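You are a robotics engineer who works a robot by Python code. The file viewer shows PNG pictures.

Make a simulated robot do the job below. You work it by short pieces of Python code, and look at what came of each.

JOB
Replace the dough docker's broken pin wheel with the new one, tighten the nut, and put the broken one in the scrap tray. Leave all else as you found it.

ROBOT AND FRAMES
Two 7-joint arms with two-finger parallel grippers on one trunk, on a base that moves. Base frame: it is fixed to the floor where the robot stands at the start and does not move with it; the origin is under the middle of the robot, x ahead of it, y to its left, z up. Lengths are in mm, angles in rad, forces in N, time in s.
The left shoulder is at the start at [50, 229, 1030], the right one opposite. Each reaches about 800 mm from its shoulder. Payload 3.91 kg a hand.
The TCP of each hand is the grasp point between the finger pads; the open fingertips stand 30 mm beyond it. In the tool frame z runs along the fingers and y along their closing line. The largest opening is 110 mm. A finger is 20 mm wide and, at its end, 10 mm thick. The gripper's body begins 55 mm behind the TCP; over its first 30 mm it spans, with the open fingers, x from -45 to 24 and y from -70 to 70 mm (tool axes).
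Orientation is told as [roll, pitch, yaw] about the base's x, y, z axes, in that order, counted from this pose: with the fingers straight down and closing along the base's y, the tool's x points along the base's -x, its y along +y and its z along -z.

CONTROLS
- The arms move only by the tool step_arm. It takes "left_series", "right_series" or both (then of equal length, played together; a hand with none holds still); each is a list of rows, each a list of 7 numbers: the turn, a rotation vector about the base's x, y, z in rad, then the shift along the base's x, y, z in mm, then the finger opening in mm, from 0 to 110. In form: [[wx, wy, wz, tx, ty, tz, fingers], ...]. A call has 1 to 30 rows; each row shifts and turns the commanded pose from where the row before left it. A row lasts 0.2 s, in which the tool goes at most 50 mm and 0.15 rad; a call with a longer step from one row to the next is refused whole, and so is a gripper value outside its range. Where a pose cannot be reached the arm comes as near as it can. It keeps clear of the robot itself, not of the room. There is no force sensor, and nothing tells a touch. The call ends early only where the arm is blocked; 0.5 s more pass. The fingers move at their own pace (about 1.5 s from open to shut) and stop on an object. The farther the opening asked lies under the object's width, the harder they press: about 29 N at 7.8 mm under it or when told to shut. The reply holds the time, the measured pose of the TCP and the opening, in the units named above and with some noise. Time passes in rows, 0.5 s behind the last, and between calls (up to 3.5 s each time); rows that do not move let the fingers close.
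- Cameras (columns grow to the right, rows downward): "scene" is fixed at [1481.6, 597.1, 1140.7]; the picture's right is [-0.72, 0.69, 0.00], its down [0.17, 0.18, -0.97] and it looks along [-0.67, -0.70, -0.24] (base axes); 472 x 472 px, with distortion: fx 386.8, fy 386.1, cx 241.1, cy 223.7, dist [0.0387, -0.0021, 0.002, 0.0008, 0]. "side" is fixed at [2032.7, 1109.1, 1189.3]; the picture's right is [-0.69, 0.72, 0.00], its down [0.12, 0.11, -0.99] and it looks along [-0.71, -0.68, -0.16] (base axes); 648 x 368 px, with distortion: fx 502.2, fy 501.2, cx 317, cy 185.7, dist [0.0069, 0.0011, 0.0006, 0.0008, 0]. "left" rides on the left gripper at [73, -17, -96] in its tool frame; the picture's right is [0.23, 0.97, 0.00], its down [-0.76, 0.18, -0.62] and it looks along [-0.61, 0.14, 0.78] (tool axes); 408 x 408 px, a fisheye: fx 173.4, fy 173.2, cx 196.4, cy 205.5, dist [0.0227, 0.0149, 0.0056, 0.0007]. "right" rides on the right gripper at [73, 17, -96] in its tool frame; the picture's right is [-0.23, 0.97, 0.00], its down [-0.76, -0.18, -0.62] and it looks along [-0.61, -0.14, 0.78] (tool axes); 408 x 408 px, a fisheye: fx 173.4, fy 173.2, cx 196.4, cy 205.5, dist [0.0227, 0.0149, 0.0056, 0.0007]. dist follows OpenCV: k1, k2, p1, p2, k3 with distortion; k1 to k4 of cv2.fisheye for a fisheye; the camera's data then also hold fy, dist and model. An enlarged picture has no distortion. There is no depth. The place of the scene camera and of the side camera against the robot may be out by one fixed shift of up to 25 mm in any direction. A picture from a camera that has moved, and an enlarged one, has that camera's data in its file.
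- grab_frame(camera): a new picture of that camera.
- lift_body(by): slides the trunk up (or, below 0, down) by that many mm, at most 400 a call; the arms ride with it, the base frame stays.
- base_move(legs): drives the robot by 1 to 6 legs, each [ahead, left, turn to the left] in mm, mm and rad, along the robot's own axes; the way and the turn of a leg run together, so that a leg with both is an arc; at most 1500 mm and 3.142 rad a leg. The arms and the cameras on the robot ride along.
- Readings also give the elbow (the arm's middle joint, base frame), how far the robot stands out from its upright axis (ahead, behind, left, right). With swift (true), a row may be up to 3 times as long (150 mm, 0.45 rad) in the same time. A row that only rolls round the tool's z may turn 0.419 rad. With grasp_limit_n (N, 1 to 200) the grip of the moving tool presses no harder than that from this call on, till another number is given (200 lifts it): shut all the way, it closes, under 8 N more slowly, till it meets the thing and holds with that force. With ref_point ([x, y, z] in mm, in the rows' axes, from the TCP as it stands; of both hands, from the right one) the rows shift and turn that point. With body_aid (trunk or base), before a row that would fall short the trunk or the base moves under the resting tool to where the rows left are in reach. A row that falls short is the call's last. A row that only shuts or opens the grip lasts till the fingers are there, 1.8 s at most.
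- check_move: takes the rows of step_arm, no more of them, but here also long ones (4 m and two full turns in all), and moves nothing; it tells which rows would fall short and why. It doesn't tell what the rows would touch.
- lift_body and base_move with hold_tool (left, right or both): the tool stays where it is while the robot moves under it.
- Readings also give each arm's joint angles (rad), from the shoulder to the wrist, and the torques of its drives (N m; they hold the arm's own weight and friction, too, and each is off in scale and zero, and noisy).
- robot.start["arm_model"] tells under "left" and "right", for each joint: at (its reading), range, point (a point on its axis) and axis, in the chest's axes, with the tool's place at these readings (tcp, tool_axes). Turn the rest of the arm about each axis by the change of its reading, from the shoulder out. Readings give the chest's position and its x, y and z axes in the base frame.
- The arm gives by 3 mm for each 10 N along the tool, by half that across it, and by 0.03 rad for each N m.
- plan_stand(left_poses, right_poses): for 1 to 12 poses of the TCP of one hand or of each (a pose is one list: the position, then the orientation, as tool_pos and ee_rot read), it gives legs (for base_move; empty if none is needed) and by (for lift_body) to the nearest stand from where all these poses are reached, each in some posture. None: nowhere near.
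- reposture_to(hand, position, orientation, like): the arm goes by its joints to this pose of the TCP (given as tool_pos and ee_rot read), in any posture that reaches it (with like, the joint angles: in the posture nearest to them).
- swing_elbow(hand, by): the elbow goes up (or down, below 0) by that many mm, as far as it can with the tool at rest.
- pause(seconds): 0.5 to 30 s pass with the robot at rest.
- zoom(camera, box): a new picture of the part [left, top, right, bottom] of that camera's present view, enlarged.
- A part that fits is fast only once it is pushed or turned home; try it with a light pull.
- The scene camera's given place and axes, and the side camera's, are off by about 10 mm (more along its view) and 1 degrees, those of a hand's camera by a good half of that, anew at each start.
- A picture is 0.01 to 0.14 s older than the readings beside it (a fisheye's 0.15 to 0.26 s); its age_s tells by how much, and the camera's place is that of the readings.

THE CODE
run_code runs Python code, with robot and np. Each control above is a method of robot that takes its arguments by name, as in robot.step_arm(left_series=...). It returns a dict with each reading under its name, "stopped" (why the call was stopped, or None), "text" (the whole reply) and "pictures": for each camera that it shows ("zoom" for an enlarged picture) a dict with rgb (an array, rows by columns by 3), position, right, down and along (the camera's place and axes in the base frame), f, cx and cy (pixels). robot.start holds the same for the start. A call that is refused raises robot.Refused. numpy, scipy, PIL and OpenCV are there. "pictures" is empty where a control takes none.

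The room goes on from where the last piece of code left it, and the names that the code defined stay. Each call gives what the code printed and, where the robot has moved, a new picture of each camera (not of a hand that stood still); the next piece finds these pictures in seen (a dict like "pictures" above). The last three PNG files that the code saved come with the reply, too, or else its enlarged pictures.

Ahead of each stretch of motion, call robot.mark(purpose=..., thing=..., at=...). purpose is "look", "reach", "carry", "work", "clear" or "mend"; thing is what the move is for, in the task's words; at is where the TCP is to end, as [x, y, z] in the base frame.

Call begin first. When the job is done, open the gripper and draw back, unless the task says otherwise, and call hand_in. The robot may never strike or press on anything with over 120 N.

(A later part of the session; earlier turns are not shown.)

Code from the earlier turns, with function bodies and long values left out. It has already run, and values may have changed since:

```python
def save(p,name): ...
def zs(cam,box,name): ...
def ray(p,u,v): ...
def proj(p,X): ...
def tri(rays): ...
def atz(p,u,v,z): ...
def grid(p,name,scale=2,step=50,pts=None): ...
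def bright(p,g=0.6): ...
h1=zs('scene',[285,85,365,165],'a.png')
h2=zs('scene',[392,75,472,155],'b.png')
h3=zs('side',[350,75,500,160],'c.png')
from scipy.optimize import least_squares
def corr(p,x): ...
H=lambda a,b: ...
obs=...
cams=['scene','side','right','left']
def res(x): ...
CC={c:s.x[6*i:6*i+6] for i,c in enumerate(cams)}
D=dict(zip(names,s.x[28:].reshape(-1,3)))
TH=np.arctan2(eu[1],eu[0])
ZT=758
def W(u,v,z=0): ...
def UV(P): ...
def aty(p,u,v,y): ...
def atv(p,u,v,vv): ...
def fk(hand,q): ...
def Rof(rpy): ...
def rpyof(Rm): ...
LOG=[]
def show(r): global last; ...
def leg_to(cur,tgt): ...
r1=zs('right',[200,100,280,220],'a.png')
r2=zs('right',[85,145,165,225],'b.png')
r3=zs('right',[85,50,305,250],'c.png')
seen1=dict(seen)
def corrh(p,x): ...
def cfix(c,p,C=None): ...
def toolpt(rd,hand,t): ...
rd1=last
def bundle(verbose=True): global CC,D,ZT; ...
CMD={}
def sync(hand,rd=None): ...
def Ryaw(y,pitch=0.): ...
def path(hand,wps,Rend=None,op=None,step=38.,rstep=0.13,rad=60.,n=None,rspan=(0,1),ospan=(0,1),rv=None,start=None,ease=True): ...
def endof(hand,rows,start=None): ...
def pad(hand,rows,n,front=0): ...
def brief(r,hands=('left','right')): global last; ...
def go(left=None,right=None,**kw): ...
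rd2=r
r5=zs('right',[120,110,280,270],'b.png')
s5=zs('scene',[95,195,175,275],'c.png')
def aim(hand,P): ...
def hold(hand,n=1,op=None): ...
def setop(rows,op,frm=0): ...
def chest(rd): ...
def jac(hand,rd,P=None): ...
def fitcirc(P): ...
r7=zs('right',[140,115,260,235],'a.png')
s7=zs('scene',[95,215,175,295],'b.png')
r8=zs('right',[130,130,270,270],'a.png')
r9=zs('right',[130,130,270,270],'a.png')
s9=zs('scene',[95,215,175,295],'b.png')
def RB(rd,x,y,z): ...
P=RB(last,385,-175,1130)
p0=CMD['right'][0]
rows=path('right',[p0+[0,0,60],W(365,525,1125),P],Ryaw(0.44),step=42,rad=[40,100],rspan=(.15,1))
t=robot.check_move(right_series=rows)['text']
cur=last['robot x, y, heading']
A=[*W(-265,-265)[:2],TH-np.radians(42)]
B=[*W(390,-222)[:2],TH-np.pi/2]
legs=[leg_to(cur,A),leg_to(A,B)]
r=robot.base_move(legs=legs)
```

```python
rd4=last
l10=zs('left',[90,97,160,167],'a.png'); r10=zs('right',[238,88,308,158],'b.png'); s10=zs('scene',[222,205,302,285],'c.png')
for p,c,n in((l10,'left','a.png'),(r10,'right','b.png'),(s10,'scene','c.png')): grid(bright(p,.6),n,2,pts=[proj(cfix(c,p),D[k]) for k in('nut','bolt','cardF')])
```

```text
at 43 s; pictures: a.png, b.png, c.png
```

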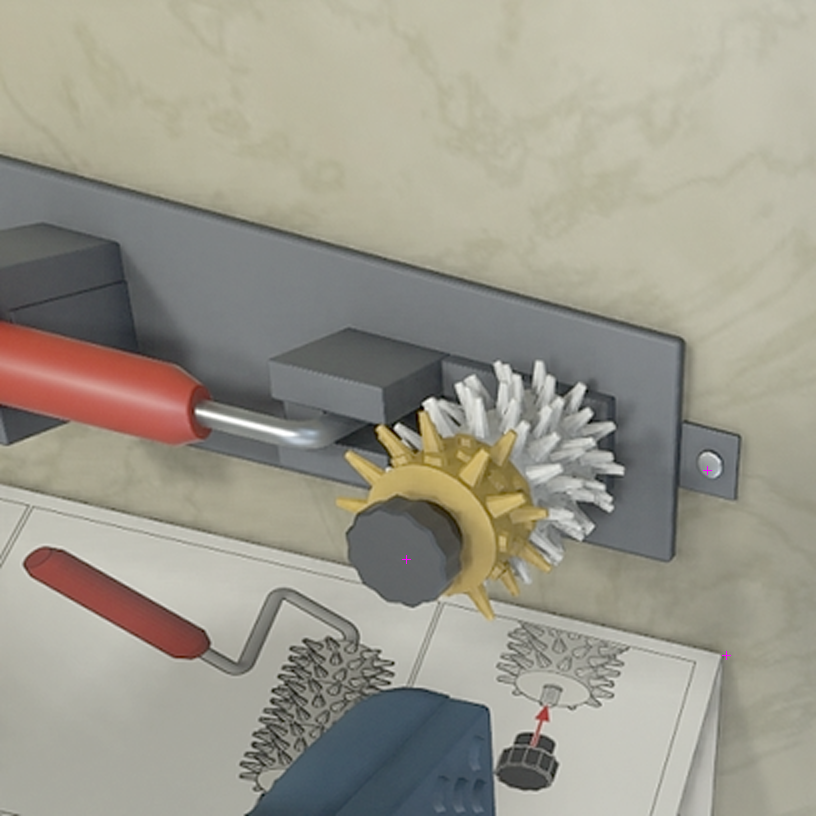

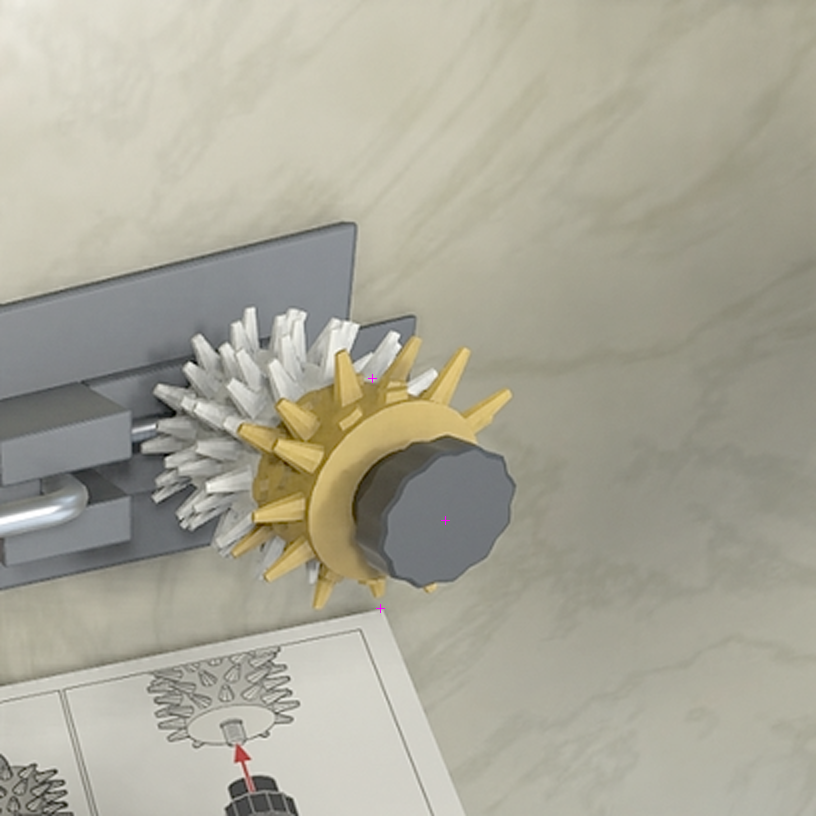

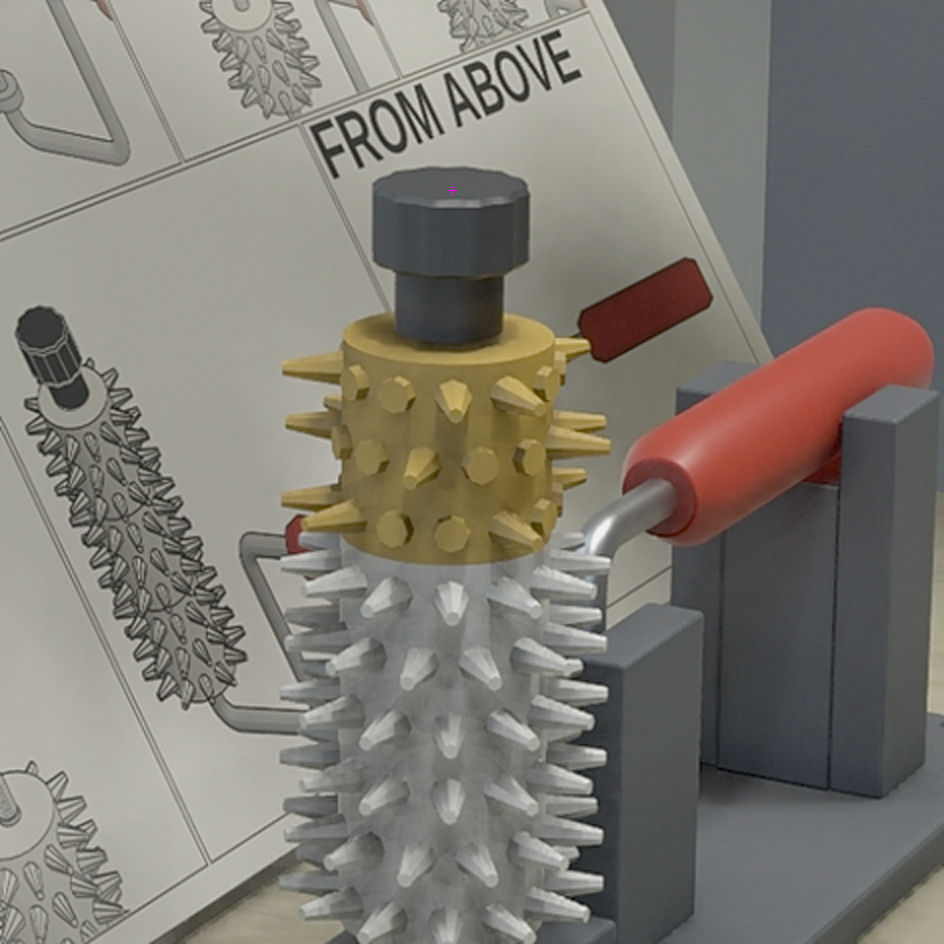

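```python
l11=zs('left',[100,135,280,235],'a.png'); s11=zs('scene',[262,80,342,160],'b.png'); r11=zs('right',[140,145,245,250],'c.png')
grid(bright(l11,.6),'a.png',2,pts=[proj(cfix('left',l11),D[k]) for k in('tr1','tr2','tr3','tr4','cardTL')]+[proj(cfix('left',l11),toolpt(rd4,'left',[a,b,30])) for a in(-10,10) for b in(-55,55)])
grid(bright(s11,.6),'b.png',2,pts=[proj(cfix('scene',s11),toolpt(rd4,'right',[0,b,30])) for b in(-32,32)])
grid(bright(r11,.7),'c.png',2,pts=[proj(cfix('right',r11),toolpt(rd4,'right',[0,0,-4]))])
```

```text
at 43 s; pictures: a.png, b.png, c.png
```

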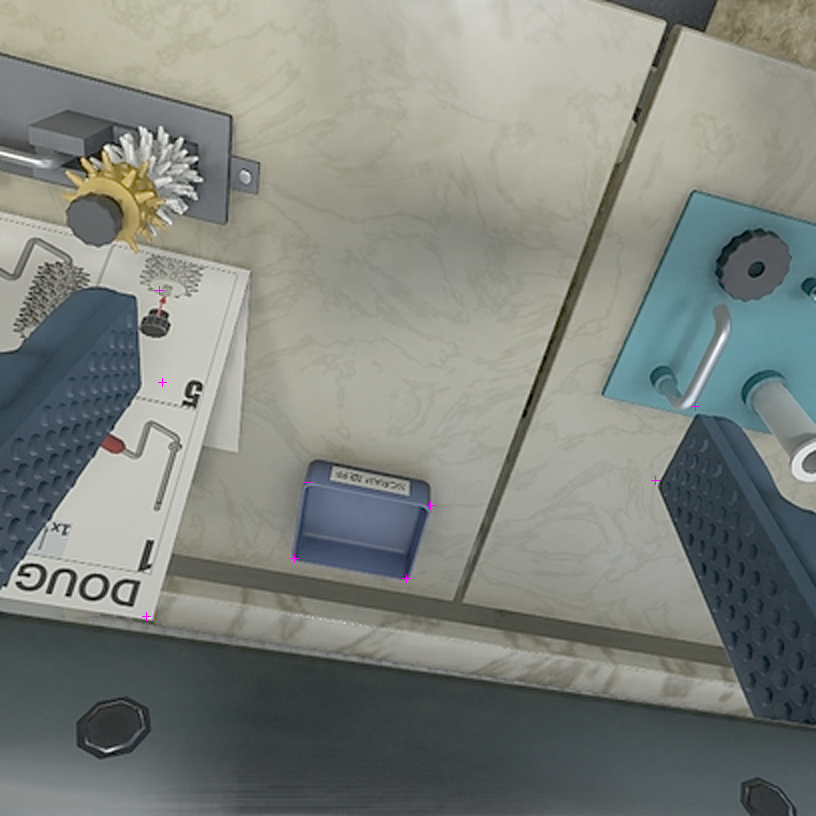

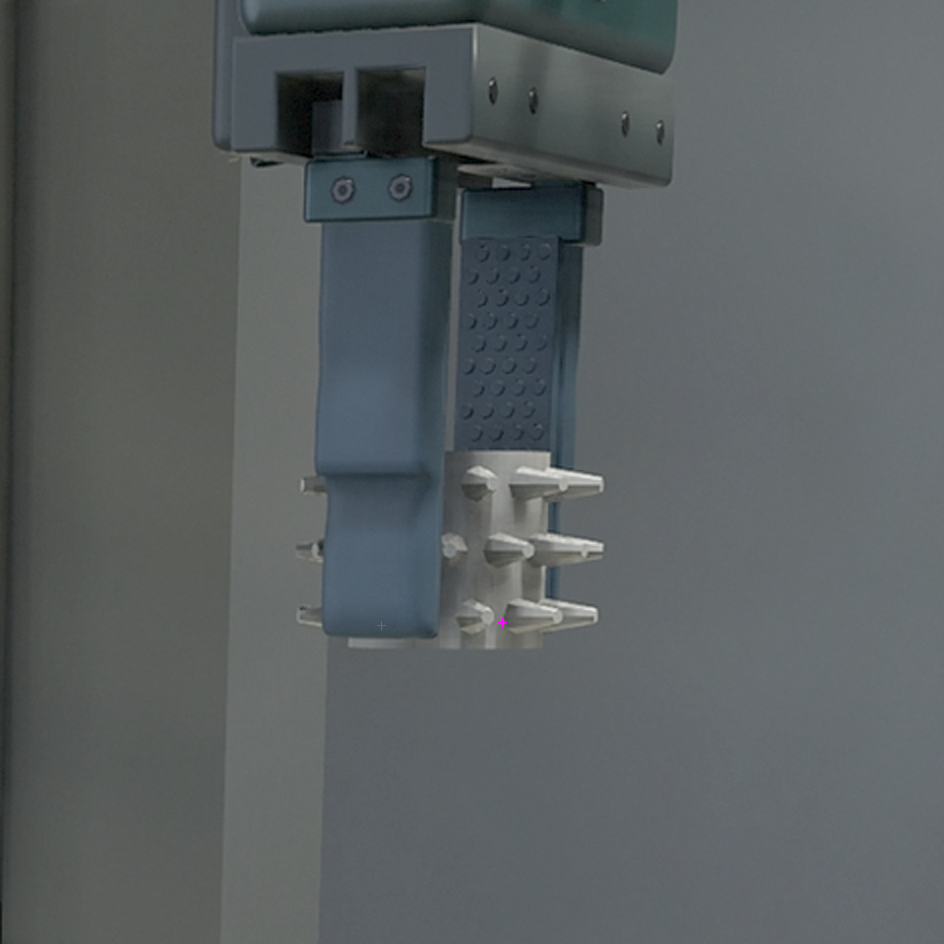

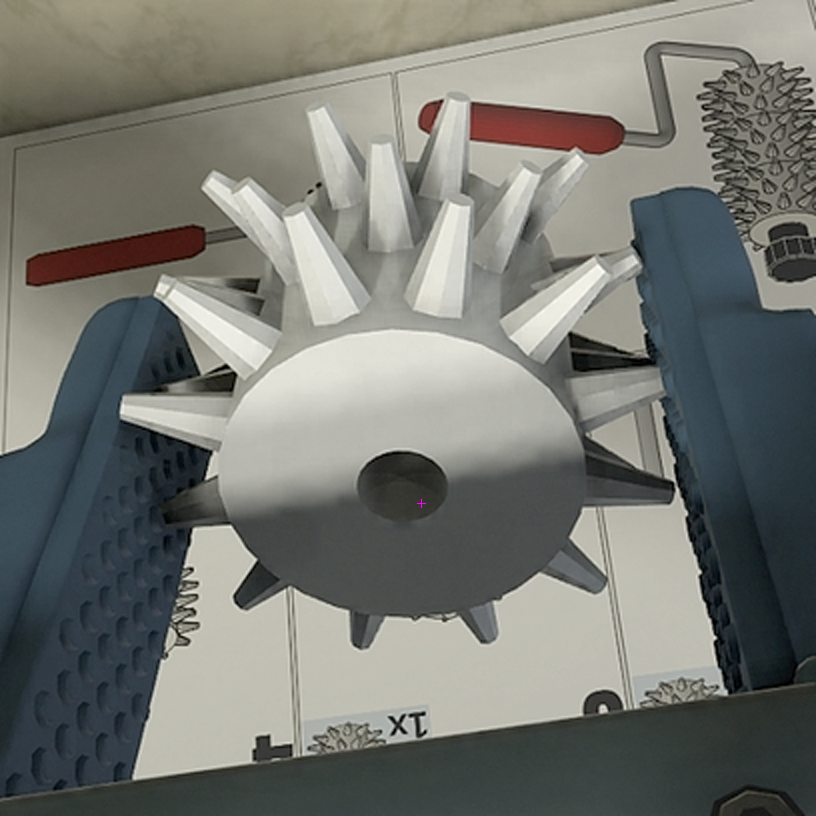

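```python
obs['nut']+=[('left',l10,H(402,553)),('right',r10,H(448,513)),('scene',s10,H(451,188))]
obs['bolt']+=[('left',l10,H(710,464))]
obs['cardF']=[('right',r3,H(456,605)),('left',l10,H(721,655)),('right',r10,H(383,610))]
obs['cardTL'].append(('left',l11,H(153,621))); obs['cardB'].append(('left',l11,H(238,452))); obs['corner2'].append(('left',l11,H(667,20)))
obs['tr3'].append(('left',l11,H(305,483))); obs['tr4'].append(('left',l11,H(432,506))); obs['tr1'].append(('left',l11,H(406,578)))
obs['wheel3']=[('right',r7,H(371,446)),('scene',s7,H(384,481)),('right',r8,H(368,445))]
rd8=LOG[-4]; print(rd8['time'])
st=robot.start
FG=[('scene',h1,H(270,831),st,'right',0,-1,5),('scene',h1,H(632,854),st,'right',0,1,5),('scene',h2,H(298,806),st,'left',0,-1,5),('scene',h2,H(828,822),st,'left',0,1,5),
('side',h3,H(128,591),st,'right',0,-1,5),('side',h3,H(333,604),st,'right',0,1,5),('side',h3,H(828,514),st,'left',0,-1,5),('side',h3,H(1086,525),st,'left',0,1,5),
('right',r1,H(452,477),rd1,'right',1,1,0),('right',r1,H(453,597),rd1,'right',-1,1,0),('right',r2,H(530,458),rd1,'right',1,-1,0),('right',r2,H(606,592),rd1,'right',-1,-1,0),
('right',r5,H(580,320),rd2,'right',1,1,0),('right',r5,H(585,408),rd2,'right',-1,1,0),('right',r5,H(157,405),rd2,'right',1,-1,0),('right',r5,H(191,478),rd2,'right',-1,-1,0),
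('scene',s5,H(310,495),rd2,'right',0,1,5),('scene',s5,H(564,389),rd2,'right',0,-1,5),('scene',s11,H(381,635),rd4,'right',0,1,5),
('left',l11,H(135,296),rd4,'left',1,-1,0),('left',l11,H(141,386),rd4,'left',-1,-1,0),('left',l11,H(696,414),rd4,'left',1,1,0),('left',l11,H(658,486),rd4,'left',-1,1,0)]
FP=np.zeros(3)
def bundle(only=None):
    global CC,D,ZT,FP
    names=list(obs); X0=np.array([D[n] if n in D else tri([ray(cfix(c,p),*uv) for c,p,uv in obs[n]])[0] for n in names])
    def fg(C,F):
        return [(proj(cfix(c,p,C),toolpt(rd,h,[sx*(10+F[0]),sy*(rd[h+'_opening']/2+F[1]+t),30+F[2]]))-uv) for c,p,uv,rd,h,sx,sy,t in FG]
    def res(x):
        C={c:x[6*i:6*i+6] for i,c in enumerate(cams)}; sh=x[24:27]; zt=x[27]; F=x[28:31]; X=x[31:].reshape(-1,3); r=list(F/1.)
        for c in cams:
            if c in('scene','side'): r+=list((C[c][:3]-sh)/8)+list(C[c][3:]/0.012)
            else: r+=list(C[c][:3]/4)+list(C[c][3:]/0.007)
        r+=list(sh/12)
        for e,g in zip(fg(C,F),FG): r+=list(e/(1.5 if g[0] in('scene','side') else g[1]['f']*.003))
        for n,P in zip(names,X):
            for c,p,uv in obs[n]:
                dist=np.linalg.norm(P-p['position'])
                sg=max(1.0,p['f']*(np.hypot(0.0015,.4/dist) if c in('left','right') else 0.0005))
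                r+=list((proj(cfix(c,p,C),P)-uv)/sg)
            if n in('corner','cornerR','corner2'): r.append((P[2]-zt)/1)
        Dd=dict(zip(names,X))
        r+=[(Dd['tr1'][2]-Dd[k][2])/.5 for k in('tr2','tr3','tr4')]+[(Dd['cardTL'][2]-Dd['cardTR'][2])/.5,(Dd['bolt'][2]-Dd['tab2'][2])/.3,(Dd['wheel'][2]-Dd['wheel3'][2])/.1]
        return np.array(r)
    s=least_squares(res,np.r_[np.concatenate([CC[c] for c in cams]),np.zeros(3),ZT,FP,X0.ravel()],x_scale='jac',loss='soft_l1',f_scale=1.5)
    CC={c:s.x[6*i:6*i+6] for i,c in enumerate(cams)}; ZT=s.x[27]; FP=s.x[28:31]; D=dict(zip(names,s.x[31:].reshape(-1,3)))
    sd=np.sqrt(np.diag(np.linalg.inv(s.jac.T@s.jac)))[31:].reshape(-1,3)
    for c in cams: print(c,CC[c][:3],np.round(np.degrees(CC[c][3:]),2).tolist())
    print('cost',s.cost,'zt',ZT,'FP',FP)
    for n,q in zip(names,sd):
        if only is None or n in only: print(n,D[n],q,'uv',UV(D[n])[:2],'res',[round(float(np.linalg.norm(proj(cfix(c,p),D[n])-uv)),1) for c,p,uv in obs[n]])
    print([round(float(np.linalg.norm(e)),1) for e in fg(CC,FP)])
bundle()
N=D['nut']; cs=cfix('scene',s10)
def onaxis(p,uv,A):
    o,d=ray(p,*uv); t=((A-o)[:2]@d[:2])/(d[:2]@d[:2]); Q=o+t*d; return Q[2],np.cross(d[:2]/np.linalg.norm(d[:2]),(Q-A)[:2])
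for nm,uv in [('headL',(373,190)),('headR',(529,190)),('headbotL',(373,257)),('neckL',(395,290)),('neckR',(504,290)),('neckbot',(395,330)),('wtopL',(343,338)),('wtopR',(555,338)),('wbotL',(341,535)),('pinL',(281,565)),('pinR',(610,563))]: print(nm,np.round(onaxis(cs,H(*uv),N),1))
```

```text
27.6
scene [  2.1   0.4 -28.2] [-0.04, 0.11, -0.09]
side [-11.1  -8.6 -15.2] [0.0, 0.02, 0.36]
right [ 2.4  0.8 -8.3] [0.08, 0.03, -0.62]
left [ 3.6 -0.6  6.1] [-0.3, 0.04, 0.07]
cost 48.291598652144074 zt 757.0531269915246 FP [-0.3  0.9 -0. ]
nut [925.4  72.8 927.4] [0.5 0.6 1.1] uv [391.7 162.9] res [0.2, 0.2, 1.1, 1.1, 0.4, 1.0]
bolt [974.2  85.1 764.7] [1.  1.  1.3] uv [442.1 164. ] res [0.3, 0.3, 0.2]
corner [505.3 128.3 758. ] [1.1 0.7 1.2] uv [ 1.5 -2.2] res [0.8, 0.4, 0.2, 0.8, 0.6]
cornerR [ 668.4 -445.3  756.6] [1.8 1.9 1.7] uv [  6.3 594.1] res [4.5, 0.2, 1.0]
tab2 [722.6  14.5 764.7] [1.1 1.2 1.3] uv [180.8 165.2] res [1.9, 0.9, 1.0]
cardTL [1043.7 -124.5 1024.9] [1.3 2.2 1.1] uv [453.3 384.6] res [1.1, 1.4, 2.5]
cardTR [ 642.4 -240.1 1024.7] [0.7 0.8 1.1] uv [ 35.8 389.4] res [0.4, 0.5, 0.6]
cardF [1003.2   18.1  767.2] [1.  1.  2.4] uv [452.2 236.4] res [1.7, 0.3, 0.4]
cardB [1055.7 -168.5  759.4] [1.5 2.4 1.6] uv [453.2 430.2] res [0.3, 0.5, 0.9]
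wheel [1019.2 -291.3  795.9] [0.4 0.6 1.2] uv [385.4 538.9] res [1.1, 0.6, 0.8, 0.5]
tr1 [1273.2 -204.5  804.6] [0.8 1.8 1.2] uv [653.3 522.7] res [0.2, 0.0, 0.6]
tr2 [1154.6 -237.7  804.6] [0.8 1.2 1.2] uv [530.1 523.2] res [0.1, 0.6, 0.3]
tr3 [1125.6 -137.2  804.5] [1.1 1.8 1.3] uv [528.9 418.6] res [0.4, 0.7, 0.7]
tr4 [1246.  -100.7  804.8] [0.8 1.7 1.3] uv [654.7 415.4] res [0.6, 1.5, 0.4]
sill [ 944.1 -378.1  809.4] [0.8 1.1 1.3] uv [289.9 602.6] res [0.5, 1.4, 1.0]
corner2 [1195.1  325.3  756.7] [1.3 1.2 1.5] uv [718.9  -8.7] res [0.2, 0.8, 0.7]
wheel3 [1043.5 -275.   795.9] [0.4 0.6 1.2] uv [413.1 529.6] res [3.0, 1.0, 1.3]
[0.4, 1.1, 1.2, 0.9, 0.5, 1.1, 0.7, 0.5, 1.8, 4.0, 3.6, 2.4, 4.2, 2.9, 1.6, 1.1, 0.6, 1.2, 4.3, 0.6, 0.4, 0.5, 0.3]
headL [927.2  13.7]
headR [927.5 -13.2]
headbotL [915.2  13.6]
neckL [909.3   9.7]
neckR [909.6  -9.2]
neckbot [902.1   9.7]
wtopL [900.6  18.7]
wtopR [901.2 -18.2]
wbotL [864.7  18.8]
pinL [859.1  29.3]
pinR [860.5 -28.5]
at 43 s; pictures: none, as the robot has not moved
```

```python
N=D['nut'].copy()
rows=path('left',[[N[0]+25,N[1]+15,1060],[N[0],N[1],985]],rv=[0,0,-3.95],step=32,rstep=.27,rad=50,rspan=(0,1))
rows=setop(rows,50)+hold('left',1,50)
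print(len(rows)); t=robot.check_move(left_series=rows+[[0,0,0,0,0,-47,50],[0,0,2.8,0,0,0,50],[0,0,2.8,0,0,0,50]])['text']; print(t)
if 'every row' in t:
    robot.mark(purpose='reach',thing='nut',at=[float(N[0]),float(N[1]),938.])
    r=go(left=rows,swift=True); print(r['text']); rd5=r
    l12=zs('left',[150,125,240,215],'a.png'); s12=zs('scene',[222,180,302,260],'b.png'); r12=zs('right',[238,88,328,178],'c.png')
    for p,c,n in((l12,'left','a.png'),(s12,'scene','b.png'),(r12,'right','c.png')): grid(bright(p,.6),n,2,pts=[proj(cfix(c,p),N)]+[proj(cfix(c,p),toolpt(r,'left',[a,b,30])) for a in(-10,10) for b in(-26,26)])
```

```text
18
every row is in reach
left t 47.3 pos [926.1, 71.7, 985.0] uv [392.1 164.2] rot [0.0, 0.0, 1.051] op 50.5 err [ 0.7 -1.1  0. ]
   q [1.539, 0.253, -1.543, 1.74, 1.546, -1.593, -2.464] tau [11.79, 0.41, 6.31, -0.03, -0.09, 0.1, 0.0] elbow uv [ 687.8  113.5 1165.8]
time: 47.3
left_tool_pos: [926.1, 71.7, 985.0]
left_ee_rot: [0.0, 0.0, 1.051]
left_opening: 50.5
left_joint angles: [1.539, 0.253, -1.543, 1.74, 1.546, -1.593, -2.464]
left_joint torques: [11.79, 0.41, 6.31, -0.03, -0.09, 0.1, 0.0]
left_elbow: [1197.7, 199.2, 1165.8]
right_tool_pos: [763.6, 37.9, 1129.3]
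right_ee_rot: [0.002, 0.0, -1.277]
right_opening: 54.3
right_joint angles: [1.972, 0.82, -1.573, 1.984, -1.199, 1.724, -1.95]
right_joint torques: [11.76, -1.6, 7.12, -2.37, -0.03, -0.02, 0.07]
right_elbow: [471.1, 84.1, 1265.7]
left joints allow a turn about the tool's z of: [0.524, -5.411]
trunk travel left (down, up): [-399.0, 104.0]
robot x, y, heading: [817.7, 458.6, -1.278]
stands out: [489.0, 295.0, 336.0, 500.0]
chest position: [819.2, 456.8, 1177.3]
chest axes: [[0.2885, -0.9575, 0.0], [0.9575, 0.2885, -0.0001], [0.0001, 0.0, 1.0]]
at 47 s; pictures: scene, left, side, a.png, b.png, c.png
```

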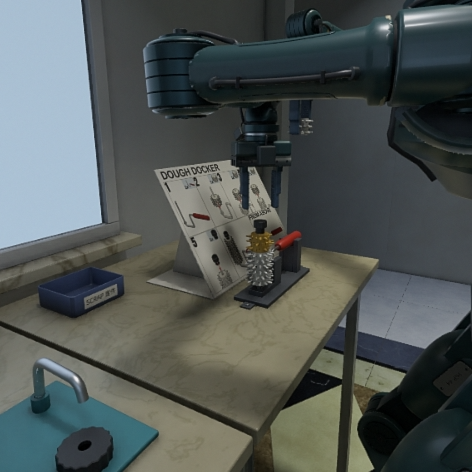

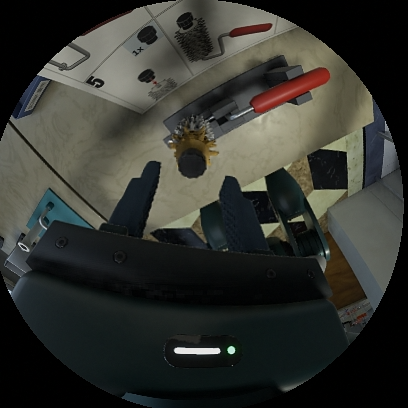

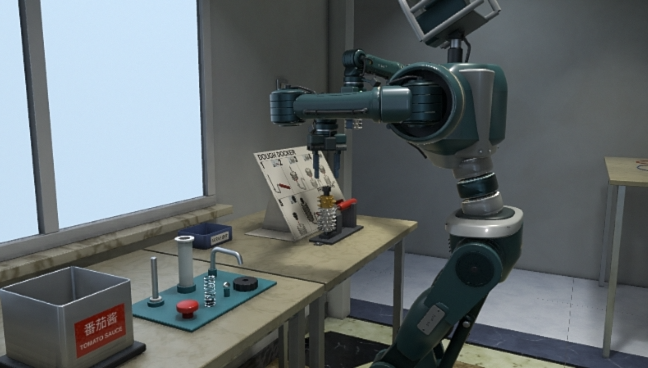

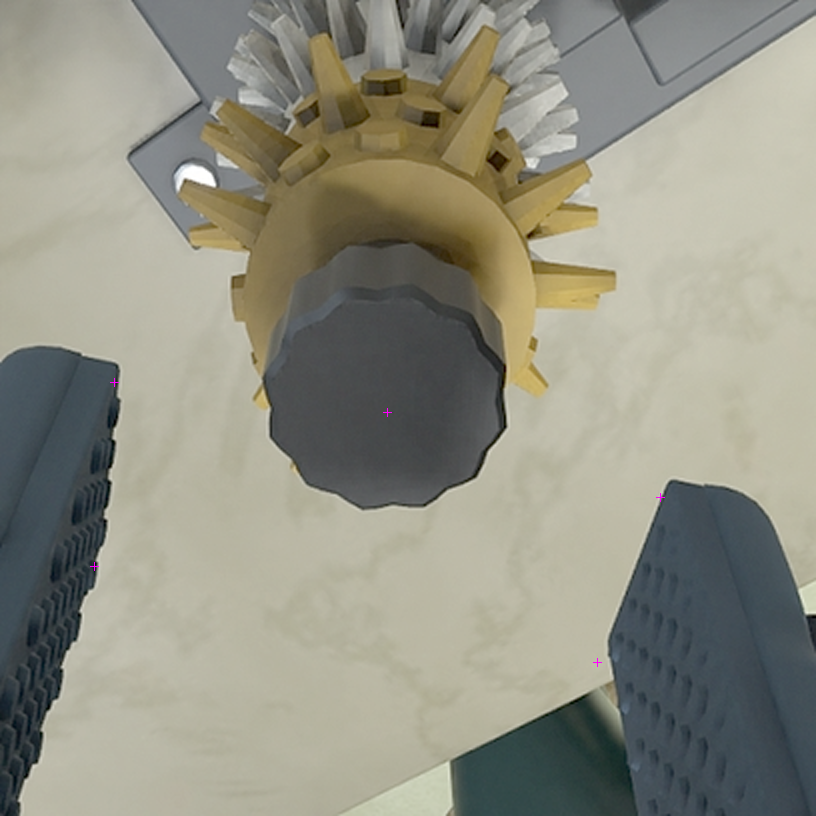

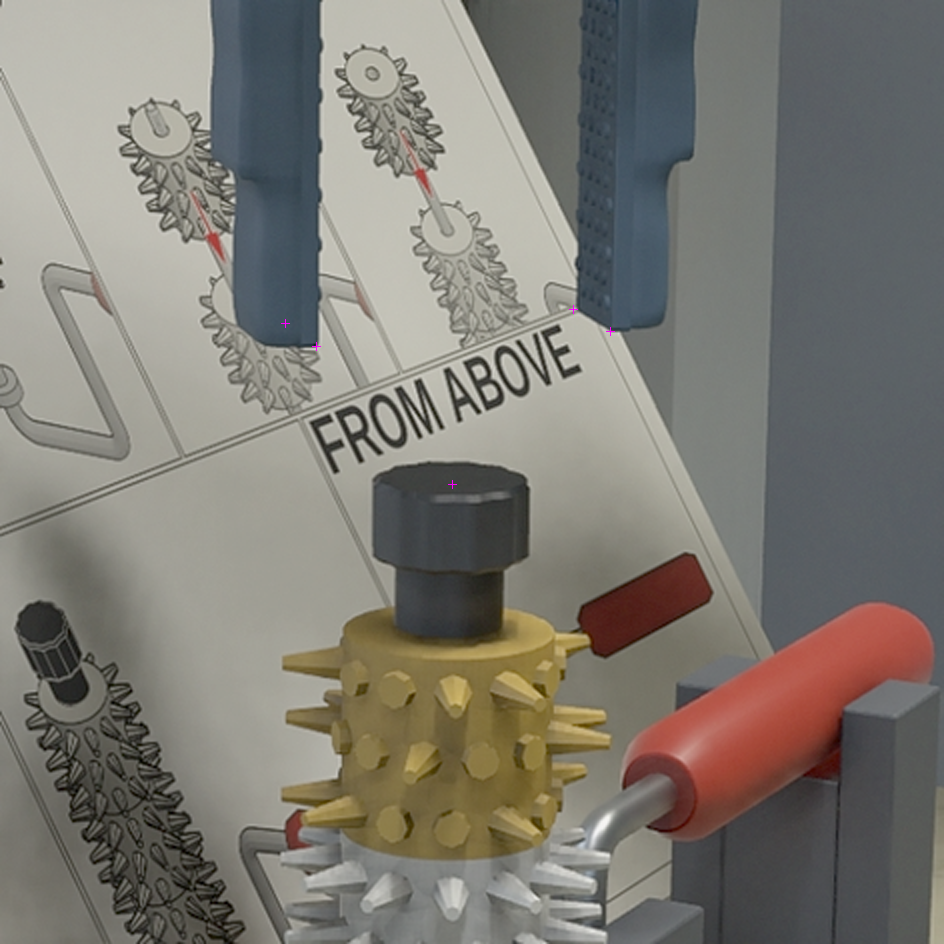

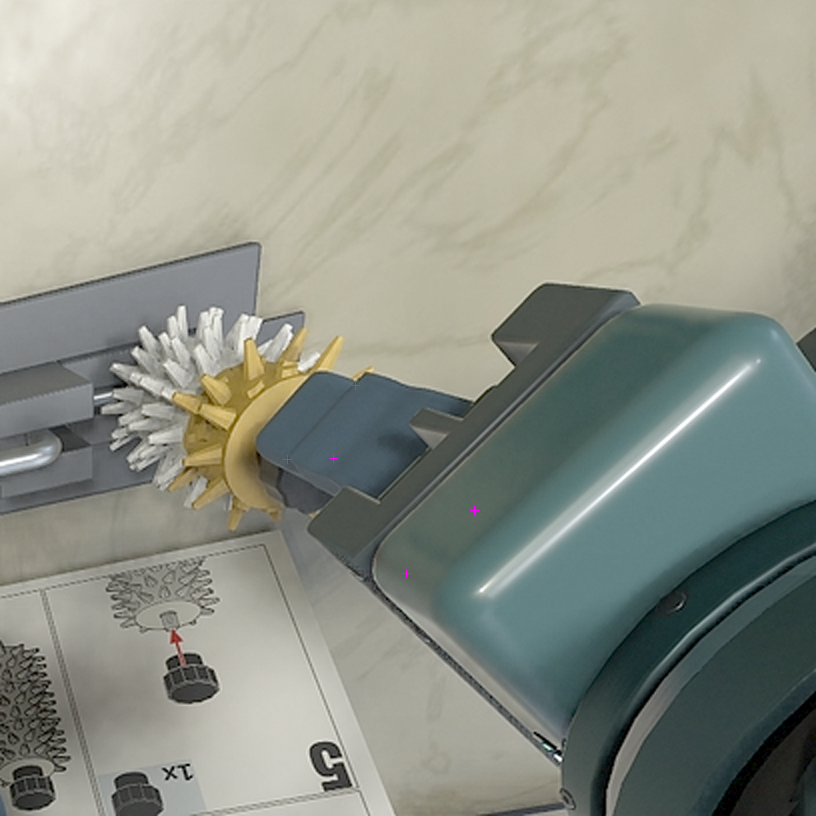

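```python
obs['nut'].append(('left',l12,H(387,402)))
FG+=[('left',l12,H(119,364),rd5,'left',1,-1,0),('left',l12,H(670,480),rd5,'left',1,1,0),('left',l12,H(609,645),rd5,'left',-1,1,0),
     ('scene',s12,H(318,346),rd5,'left',-1,-1,0),('scene',s12,H(577,310),rd5,'left',1,1,0),('scene',s12,H(613,331),rd5,'left',-1,1,0)]
bundle(['nut','bolt']); N=D['nut'].copy()
T=aim('left',[N[0],N[1],938])
rows=path('left',[[T[0],T[1],965],T],rv=[0,0,-.38],step=16,rad=8,rstep=.14)
r=go(left=rows); print(len(rows))
def look3(tag='',lb=[145,145,250,250],sbx=[222,195,302,275],pts=None,hand='left',g=.6):
    a=zs(hand,lb,'a.png'); b=zs('scene',sbx,'b.png')
    for p,c,n in((a,hand,'a.png'),(b,'scene','b.png')): grid(bright(p,g),n,2,pts=[proj(cfix(c,p),q) for q in (pts if pts is not None else [N])])
    return a,b
l13,s13=look3()
```

```text
scene [  2.7  -0.7 -28.1] [-0.02, 0.12, -0.14]
side [-10.2 -10.2 -15.1] [0.01, 0.02, 0.3]
right [ 2.4  0.8 -8.3] [0.06, 0.0, -0.58]
left [3.2 0.1 6.4] [-0.29, 0.06, 0.15]
cost 62.845080282080815 zt 757.1278896622149 FP [-0.1  0.9 -0. ]
nut [925.6  72.4 927.4] [0.3 0.3 1. ] uv [391.8 163.3] res [0.2, 0.2, 0.9, 1.1, 0.8, 1.1, 0.6]
bolt [974.5  84.8 764.8] [0.9 1.  1.2] uv [442.3 164.4] res [0.3, 0.3, 0.2]
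[0.6, 1.0, 1.3, 1.0, 0.5, 1.0, 0.7, 0.4, 2.6, 3.7, 3.9, 2.1, 4.0, 2.9, 1.3, 1.5, 0.6, 1.2, 3.8, 3.0, 0.9, 3.0, 1.3, 6.0, 6.0, 6.0, 0.6, 0.6, 0.2]
left t 48.4 pos [925.2, 73.6, 938.5] uv [391.8 162.1] rot [0.003, -0.002, 0.672] op 50.5 err [0.3 0.1 0.5]
   q [1.464, 0.25, -1.609, 1.73, 1.463, -1.525, -2.848] tau [11.71, 0.32, 5.94, 0.3, -0.13, 0.15, -0.08] elbow uv [ 685.   113.9 1145.9]
3
at 48 s; pictures: scene, left, side, a.png, b.png
```

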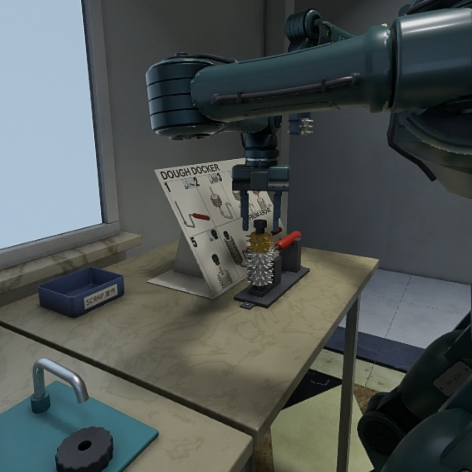

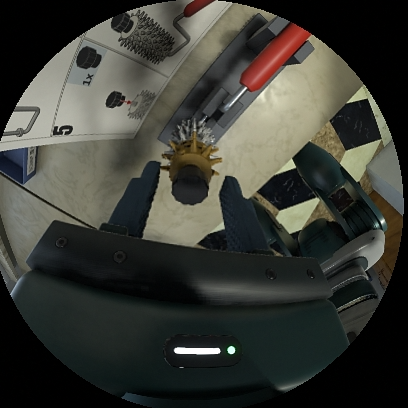

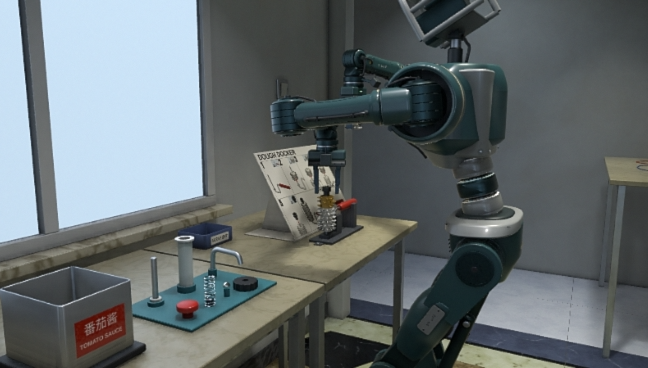

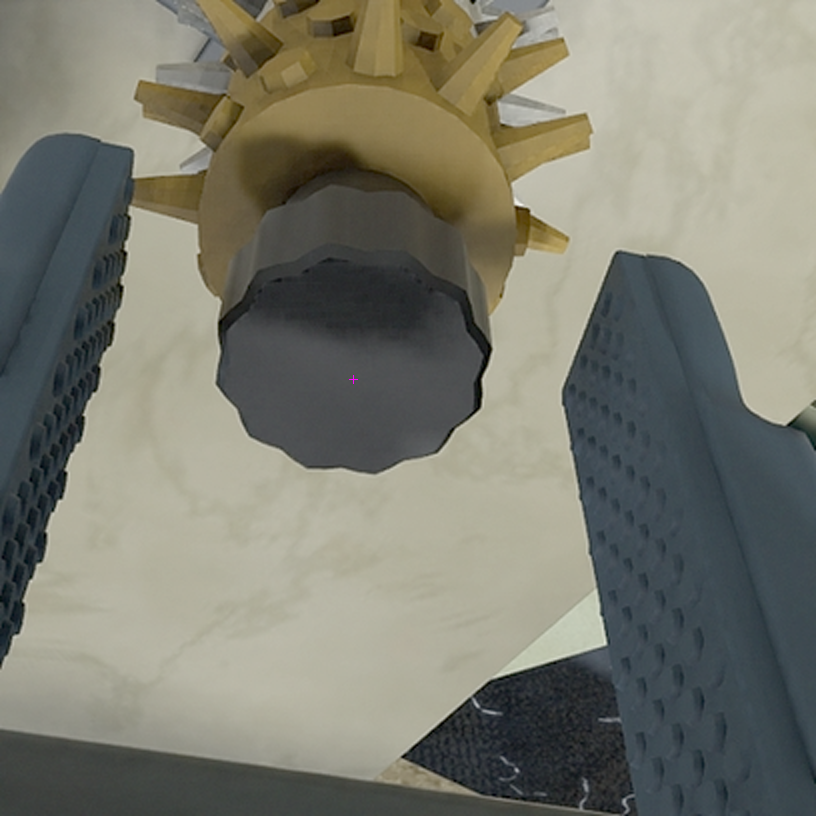

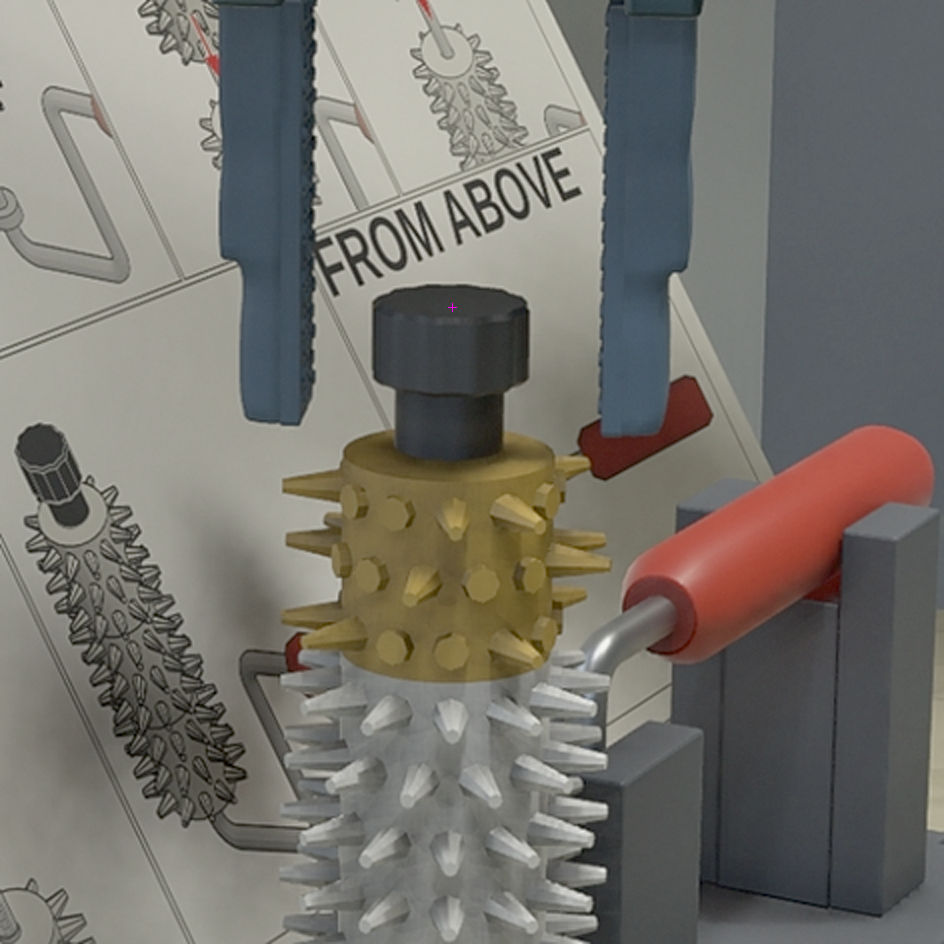

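```python
robot.mark(purpose='work',thing='nut',at=[float(N[0]),float(N[1]),938.])
r=go(left=[[0,0,0,.4,-.8,0,50.]]*0+hold('left',1,0),grasp_limit_n=200)
ok=20<r['left_opening']<30
def roll(hand,angs,op=None): return [[0,0,float(a),0,0,0,float(CMD[hand][2] if op is None else op)] for a in angs]
if ok:
    l14,s14=look3()
    r=go(left=roll('left',[.1,.2,.3,.35,.35,.27]))
    l15,s15=look3(); grid(bright(l14,.6),'c.png',2)
```

```text
left t 49.1 pos [923.7, 72.9, 938.9] uv [390.1 162.4] rot [0.003, -0.002, 0.672] op 26.0 err [-1.2 -0.6  0.9]
   q [1.466, 0.25, -1.607, 1.73, 1.464, -1.525, -2.85] tau [12.21, -0.28, 6.19, 0.25, -0.07, 0.05, -0.06] elbow uv [ 687.8  110.6 1145.3]
left t 50.7 pos [924.5, 72.8, 937.6] uv [390.9 162.7] rot [0.007, 0.0, 2.245] op 26.0 err [-0.4 -0.7 -0.4]
   q [1.414, 0.257, -1.553, 1.737, 1.417, -1.567, -1.281] tau [10.37, 0.88, 4.91, 0.64, 0.04, -0.34, -0.05] elbow uv [ 689.4  107.5 1131.2]
at 51 s; pictures: scene, left, side, a.png, b.png, c.png
```

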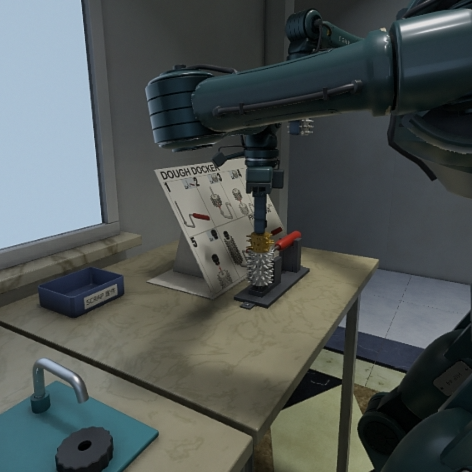

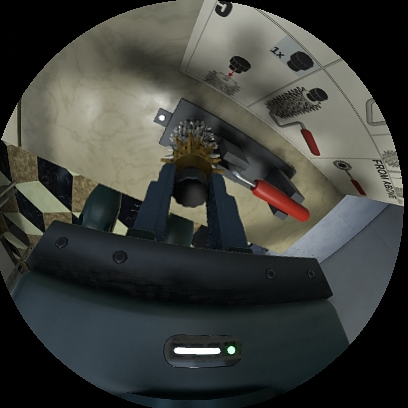

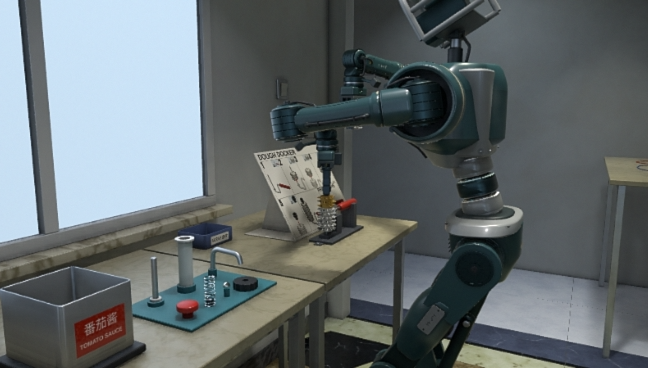

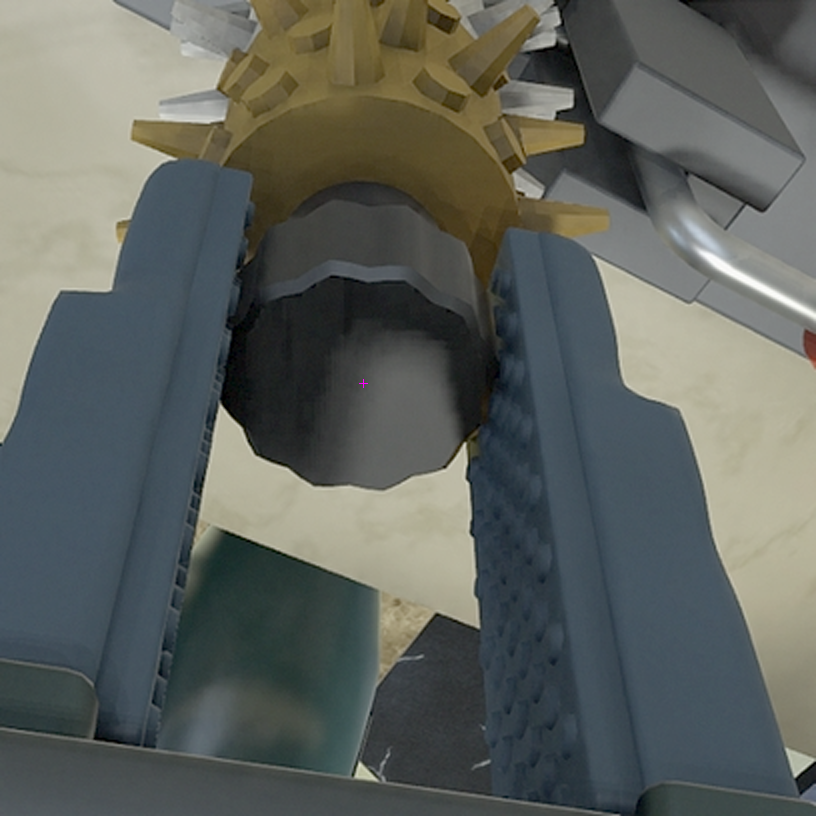

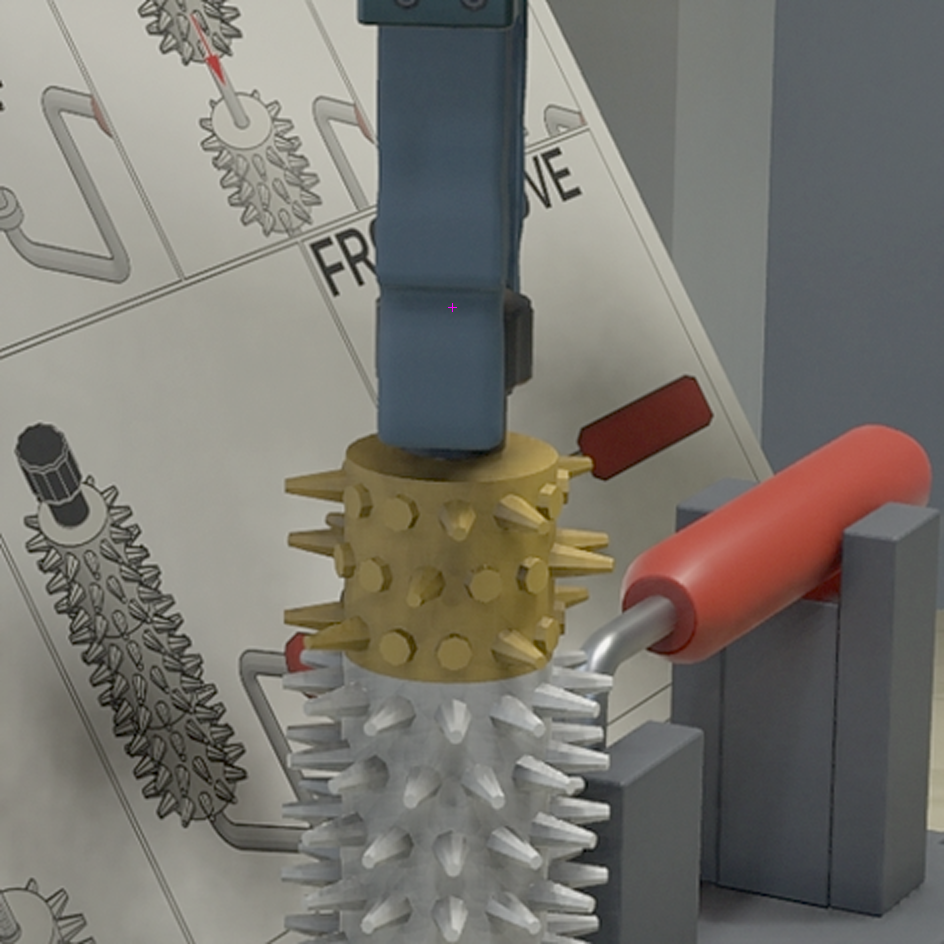

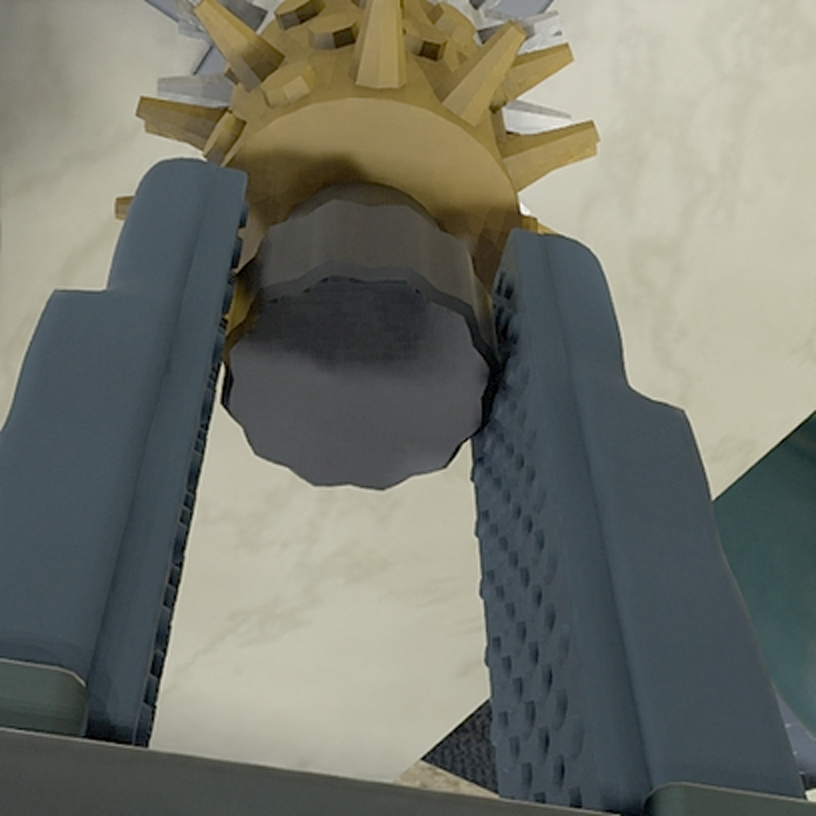

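```python
r=go(left=roll('left',[.25]+[.4]*9+[.25]))
l16,s16=look3()
d16=zs('side',[290,165,398,226],'c.png'); grid(bright(d16,.6),'c.png',2)
```

```text
left t 53.6 pos [924.6, 73.7, 939.4] uv [391.2 161.9] rot [-0.002, -0.002, 0.067] op 26.0 err [-0.3  0.2  1.4]
   q [1.215, 0.225, -1.33, 1.735, 1.248, -1.775, 2.779] tau [10.49, -0.42, 3.99, 1.01, -0.33, -0.11, 0.02] elbow uv [ 681.7   92.3 1076.5]
at 54 s; pictures: scene, left, side, a.png, b.png, c.png
```

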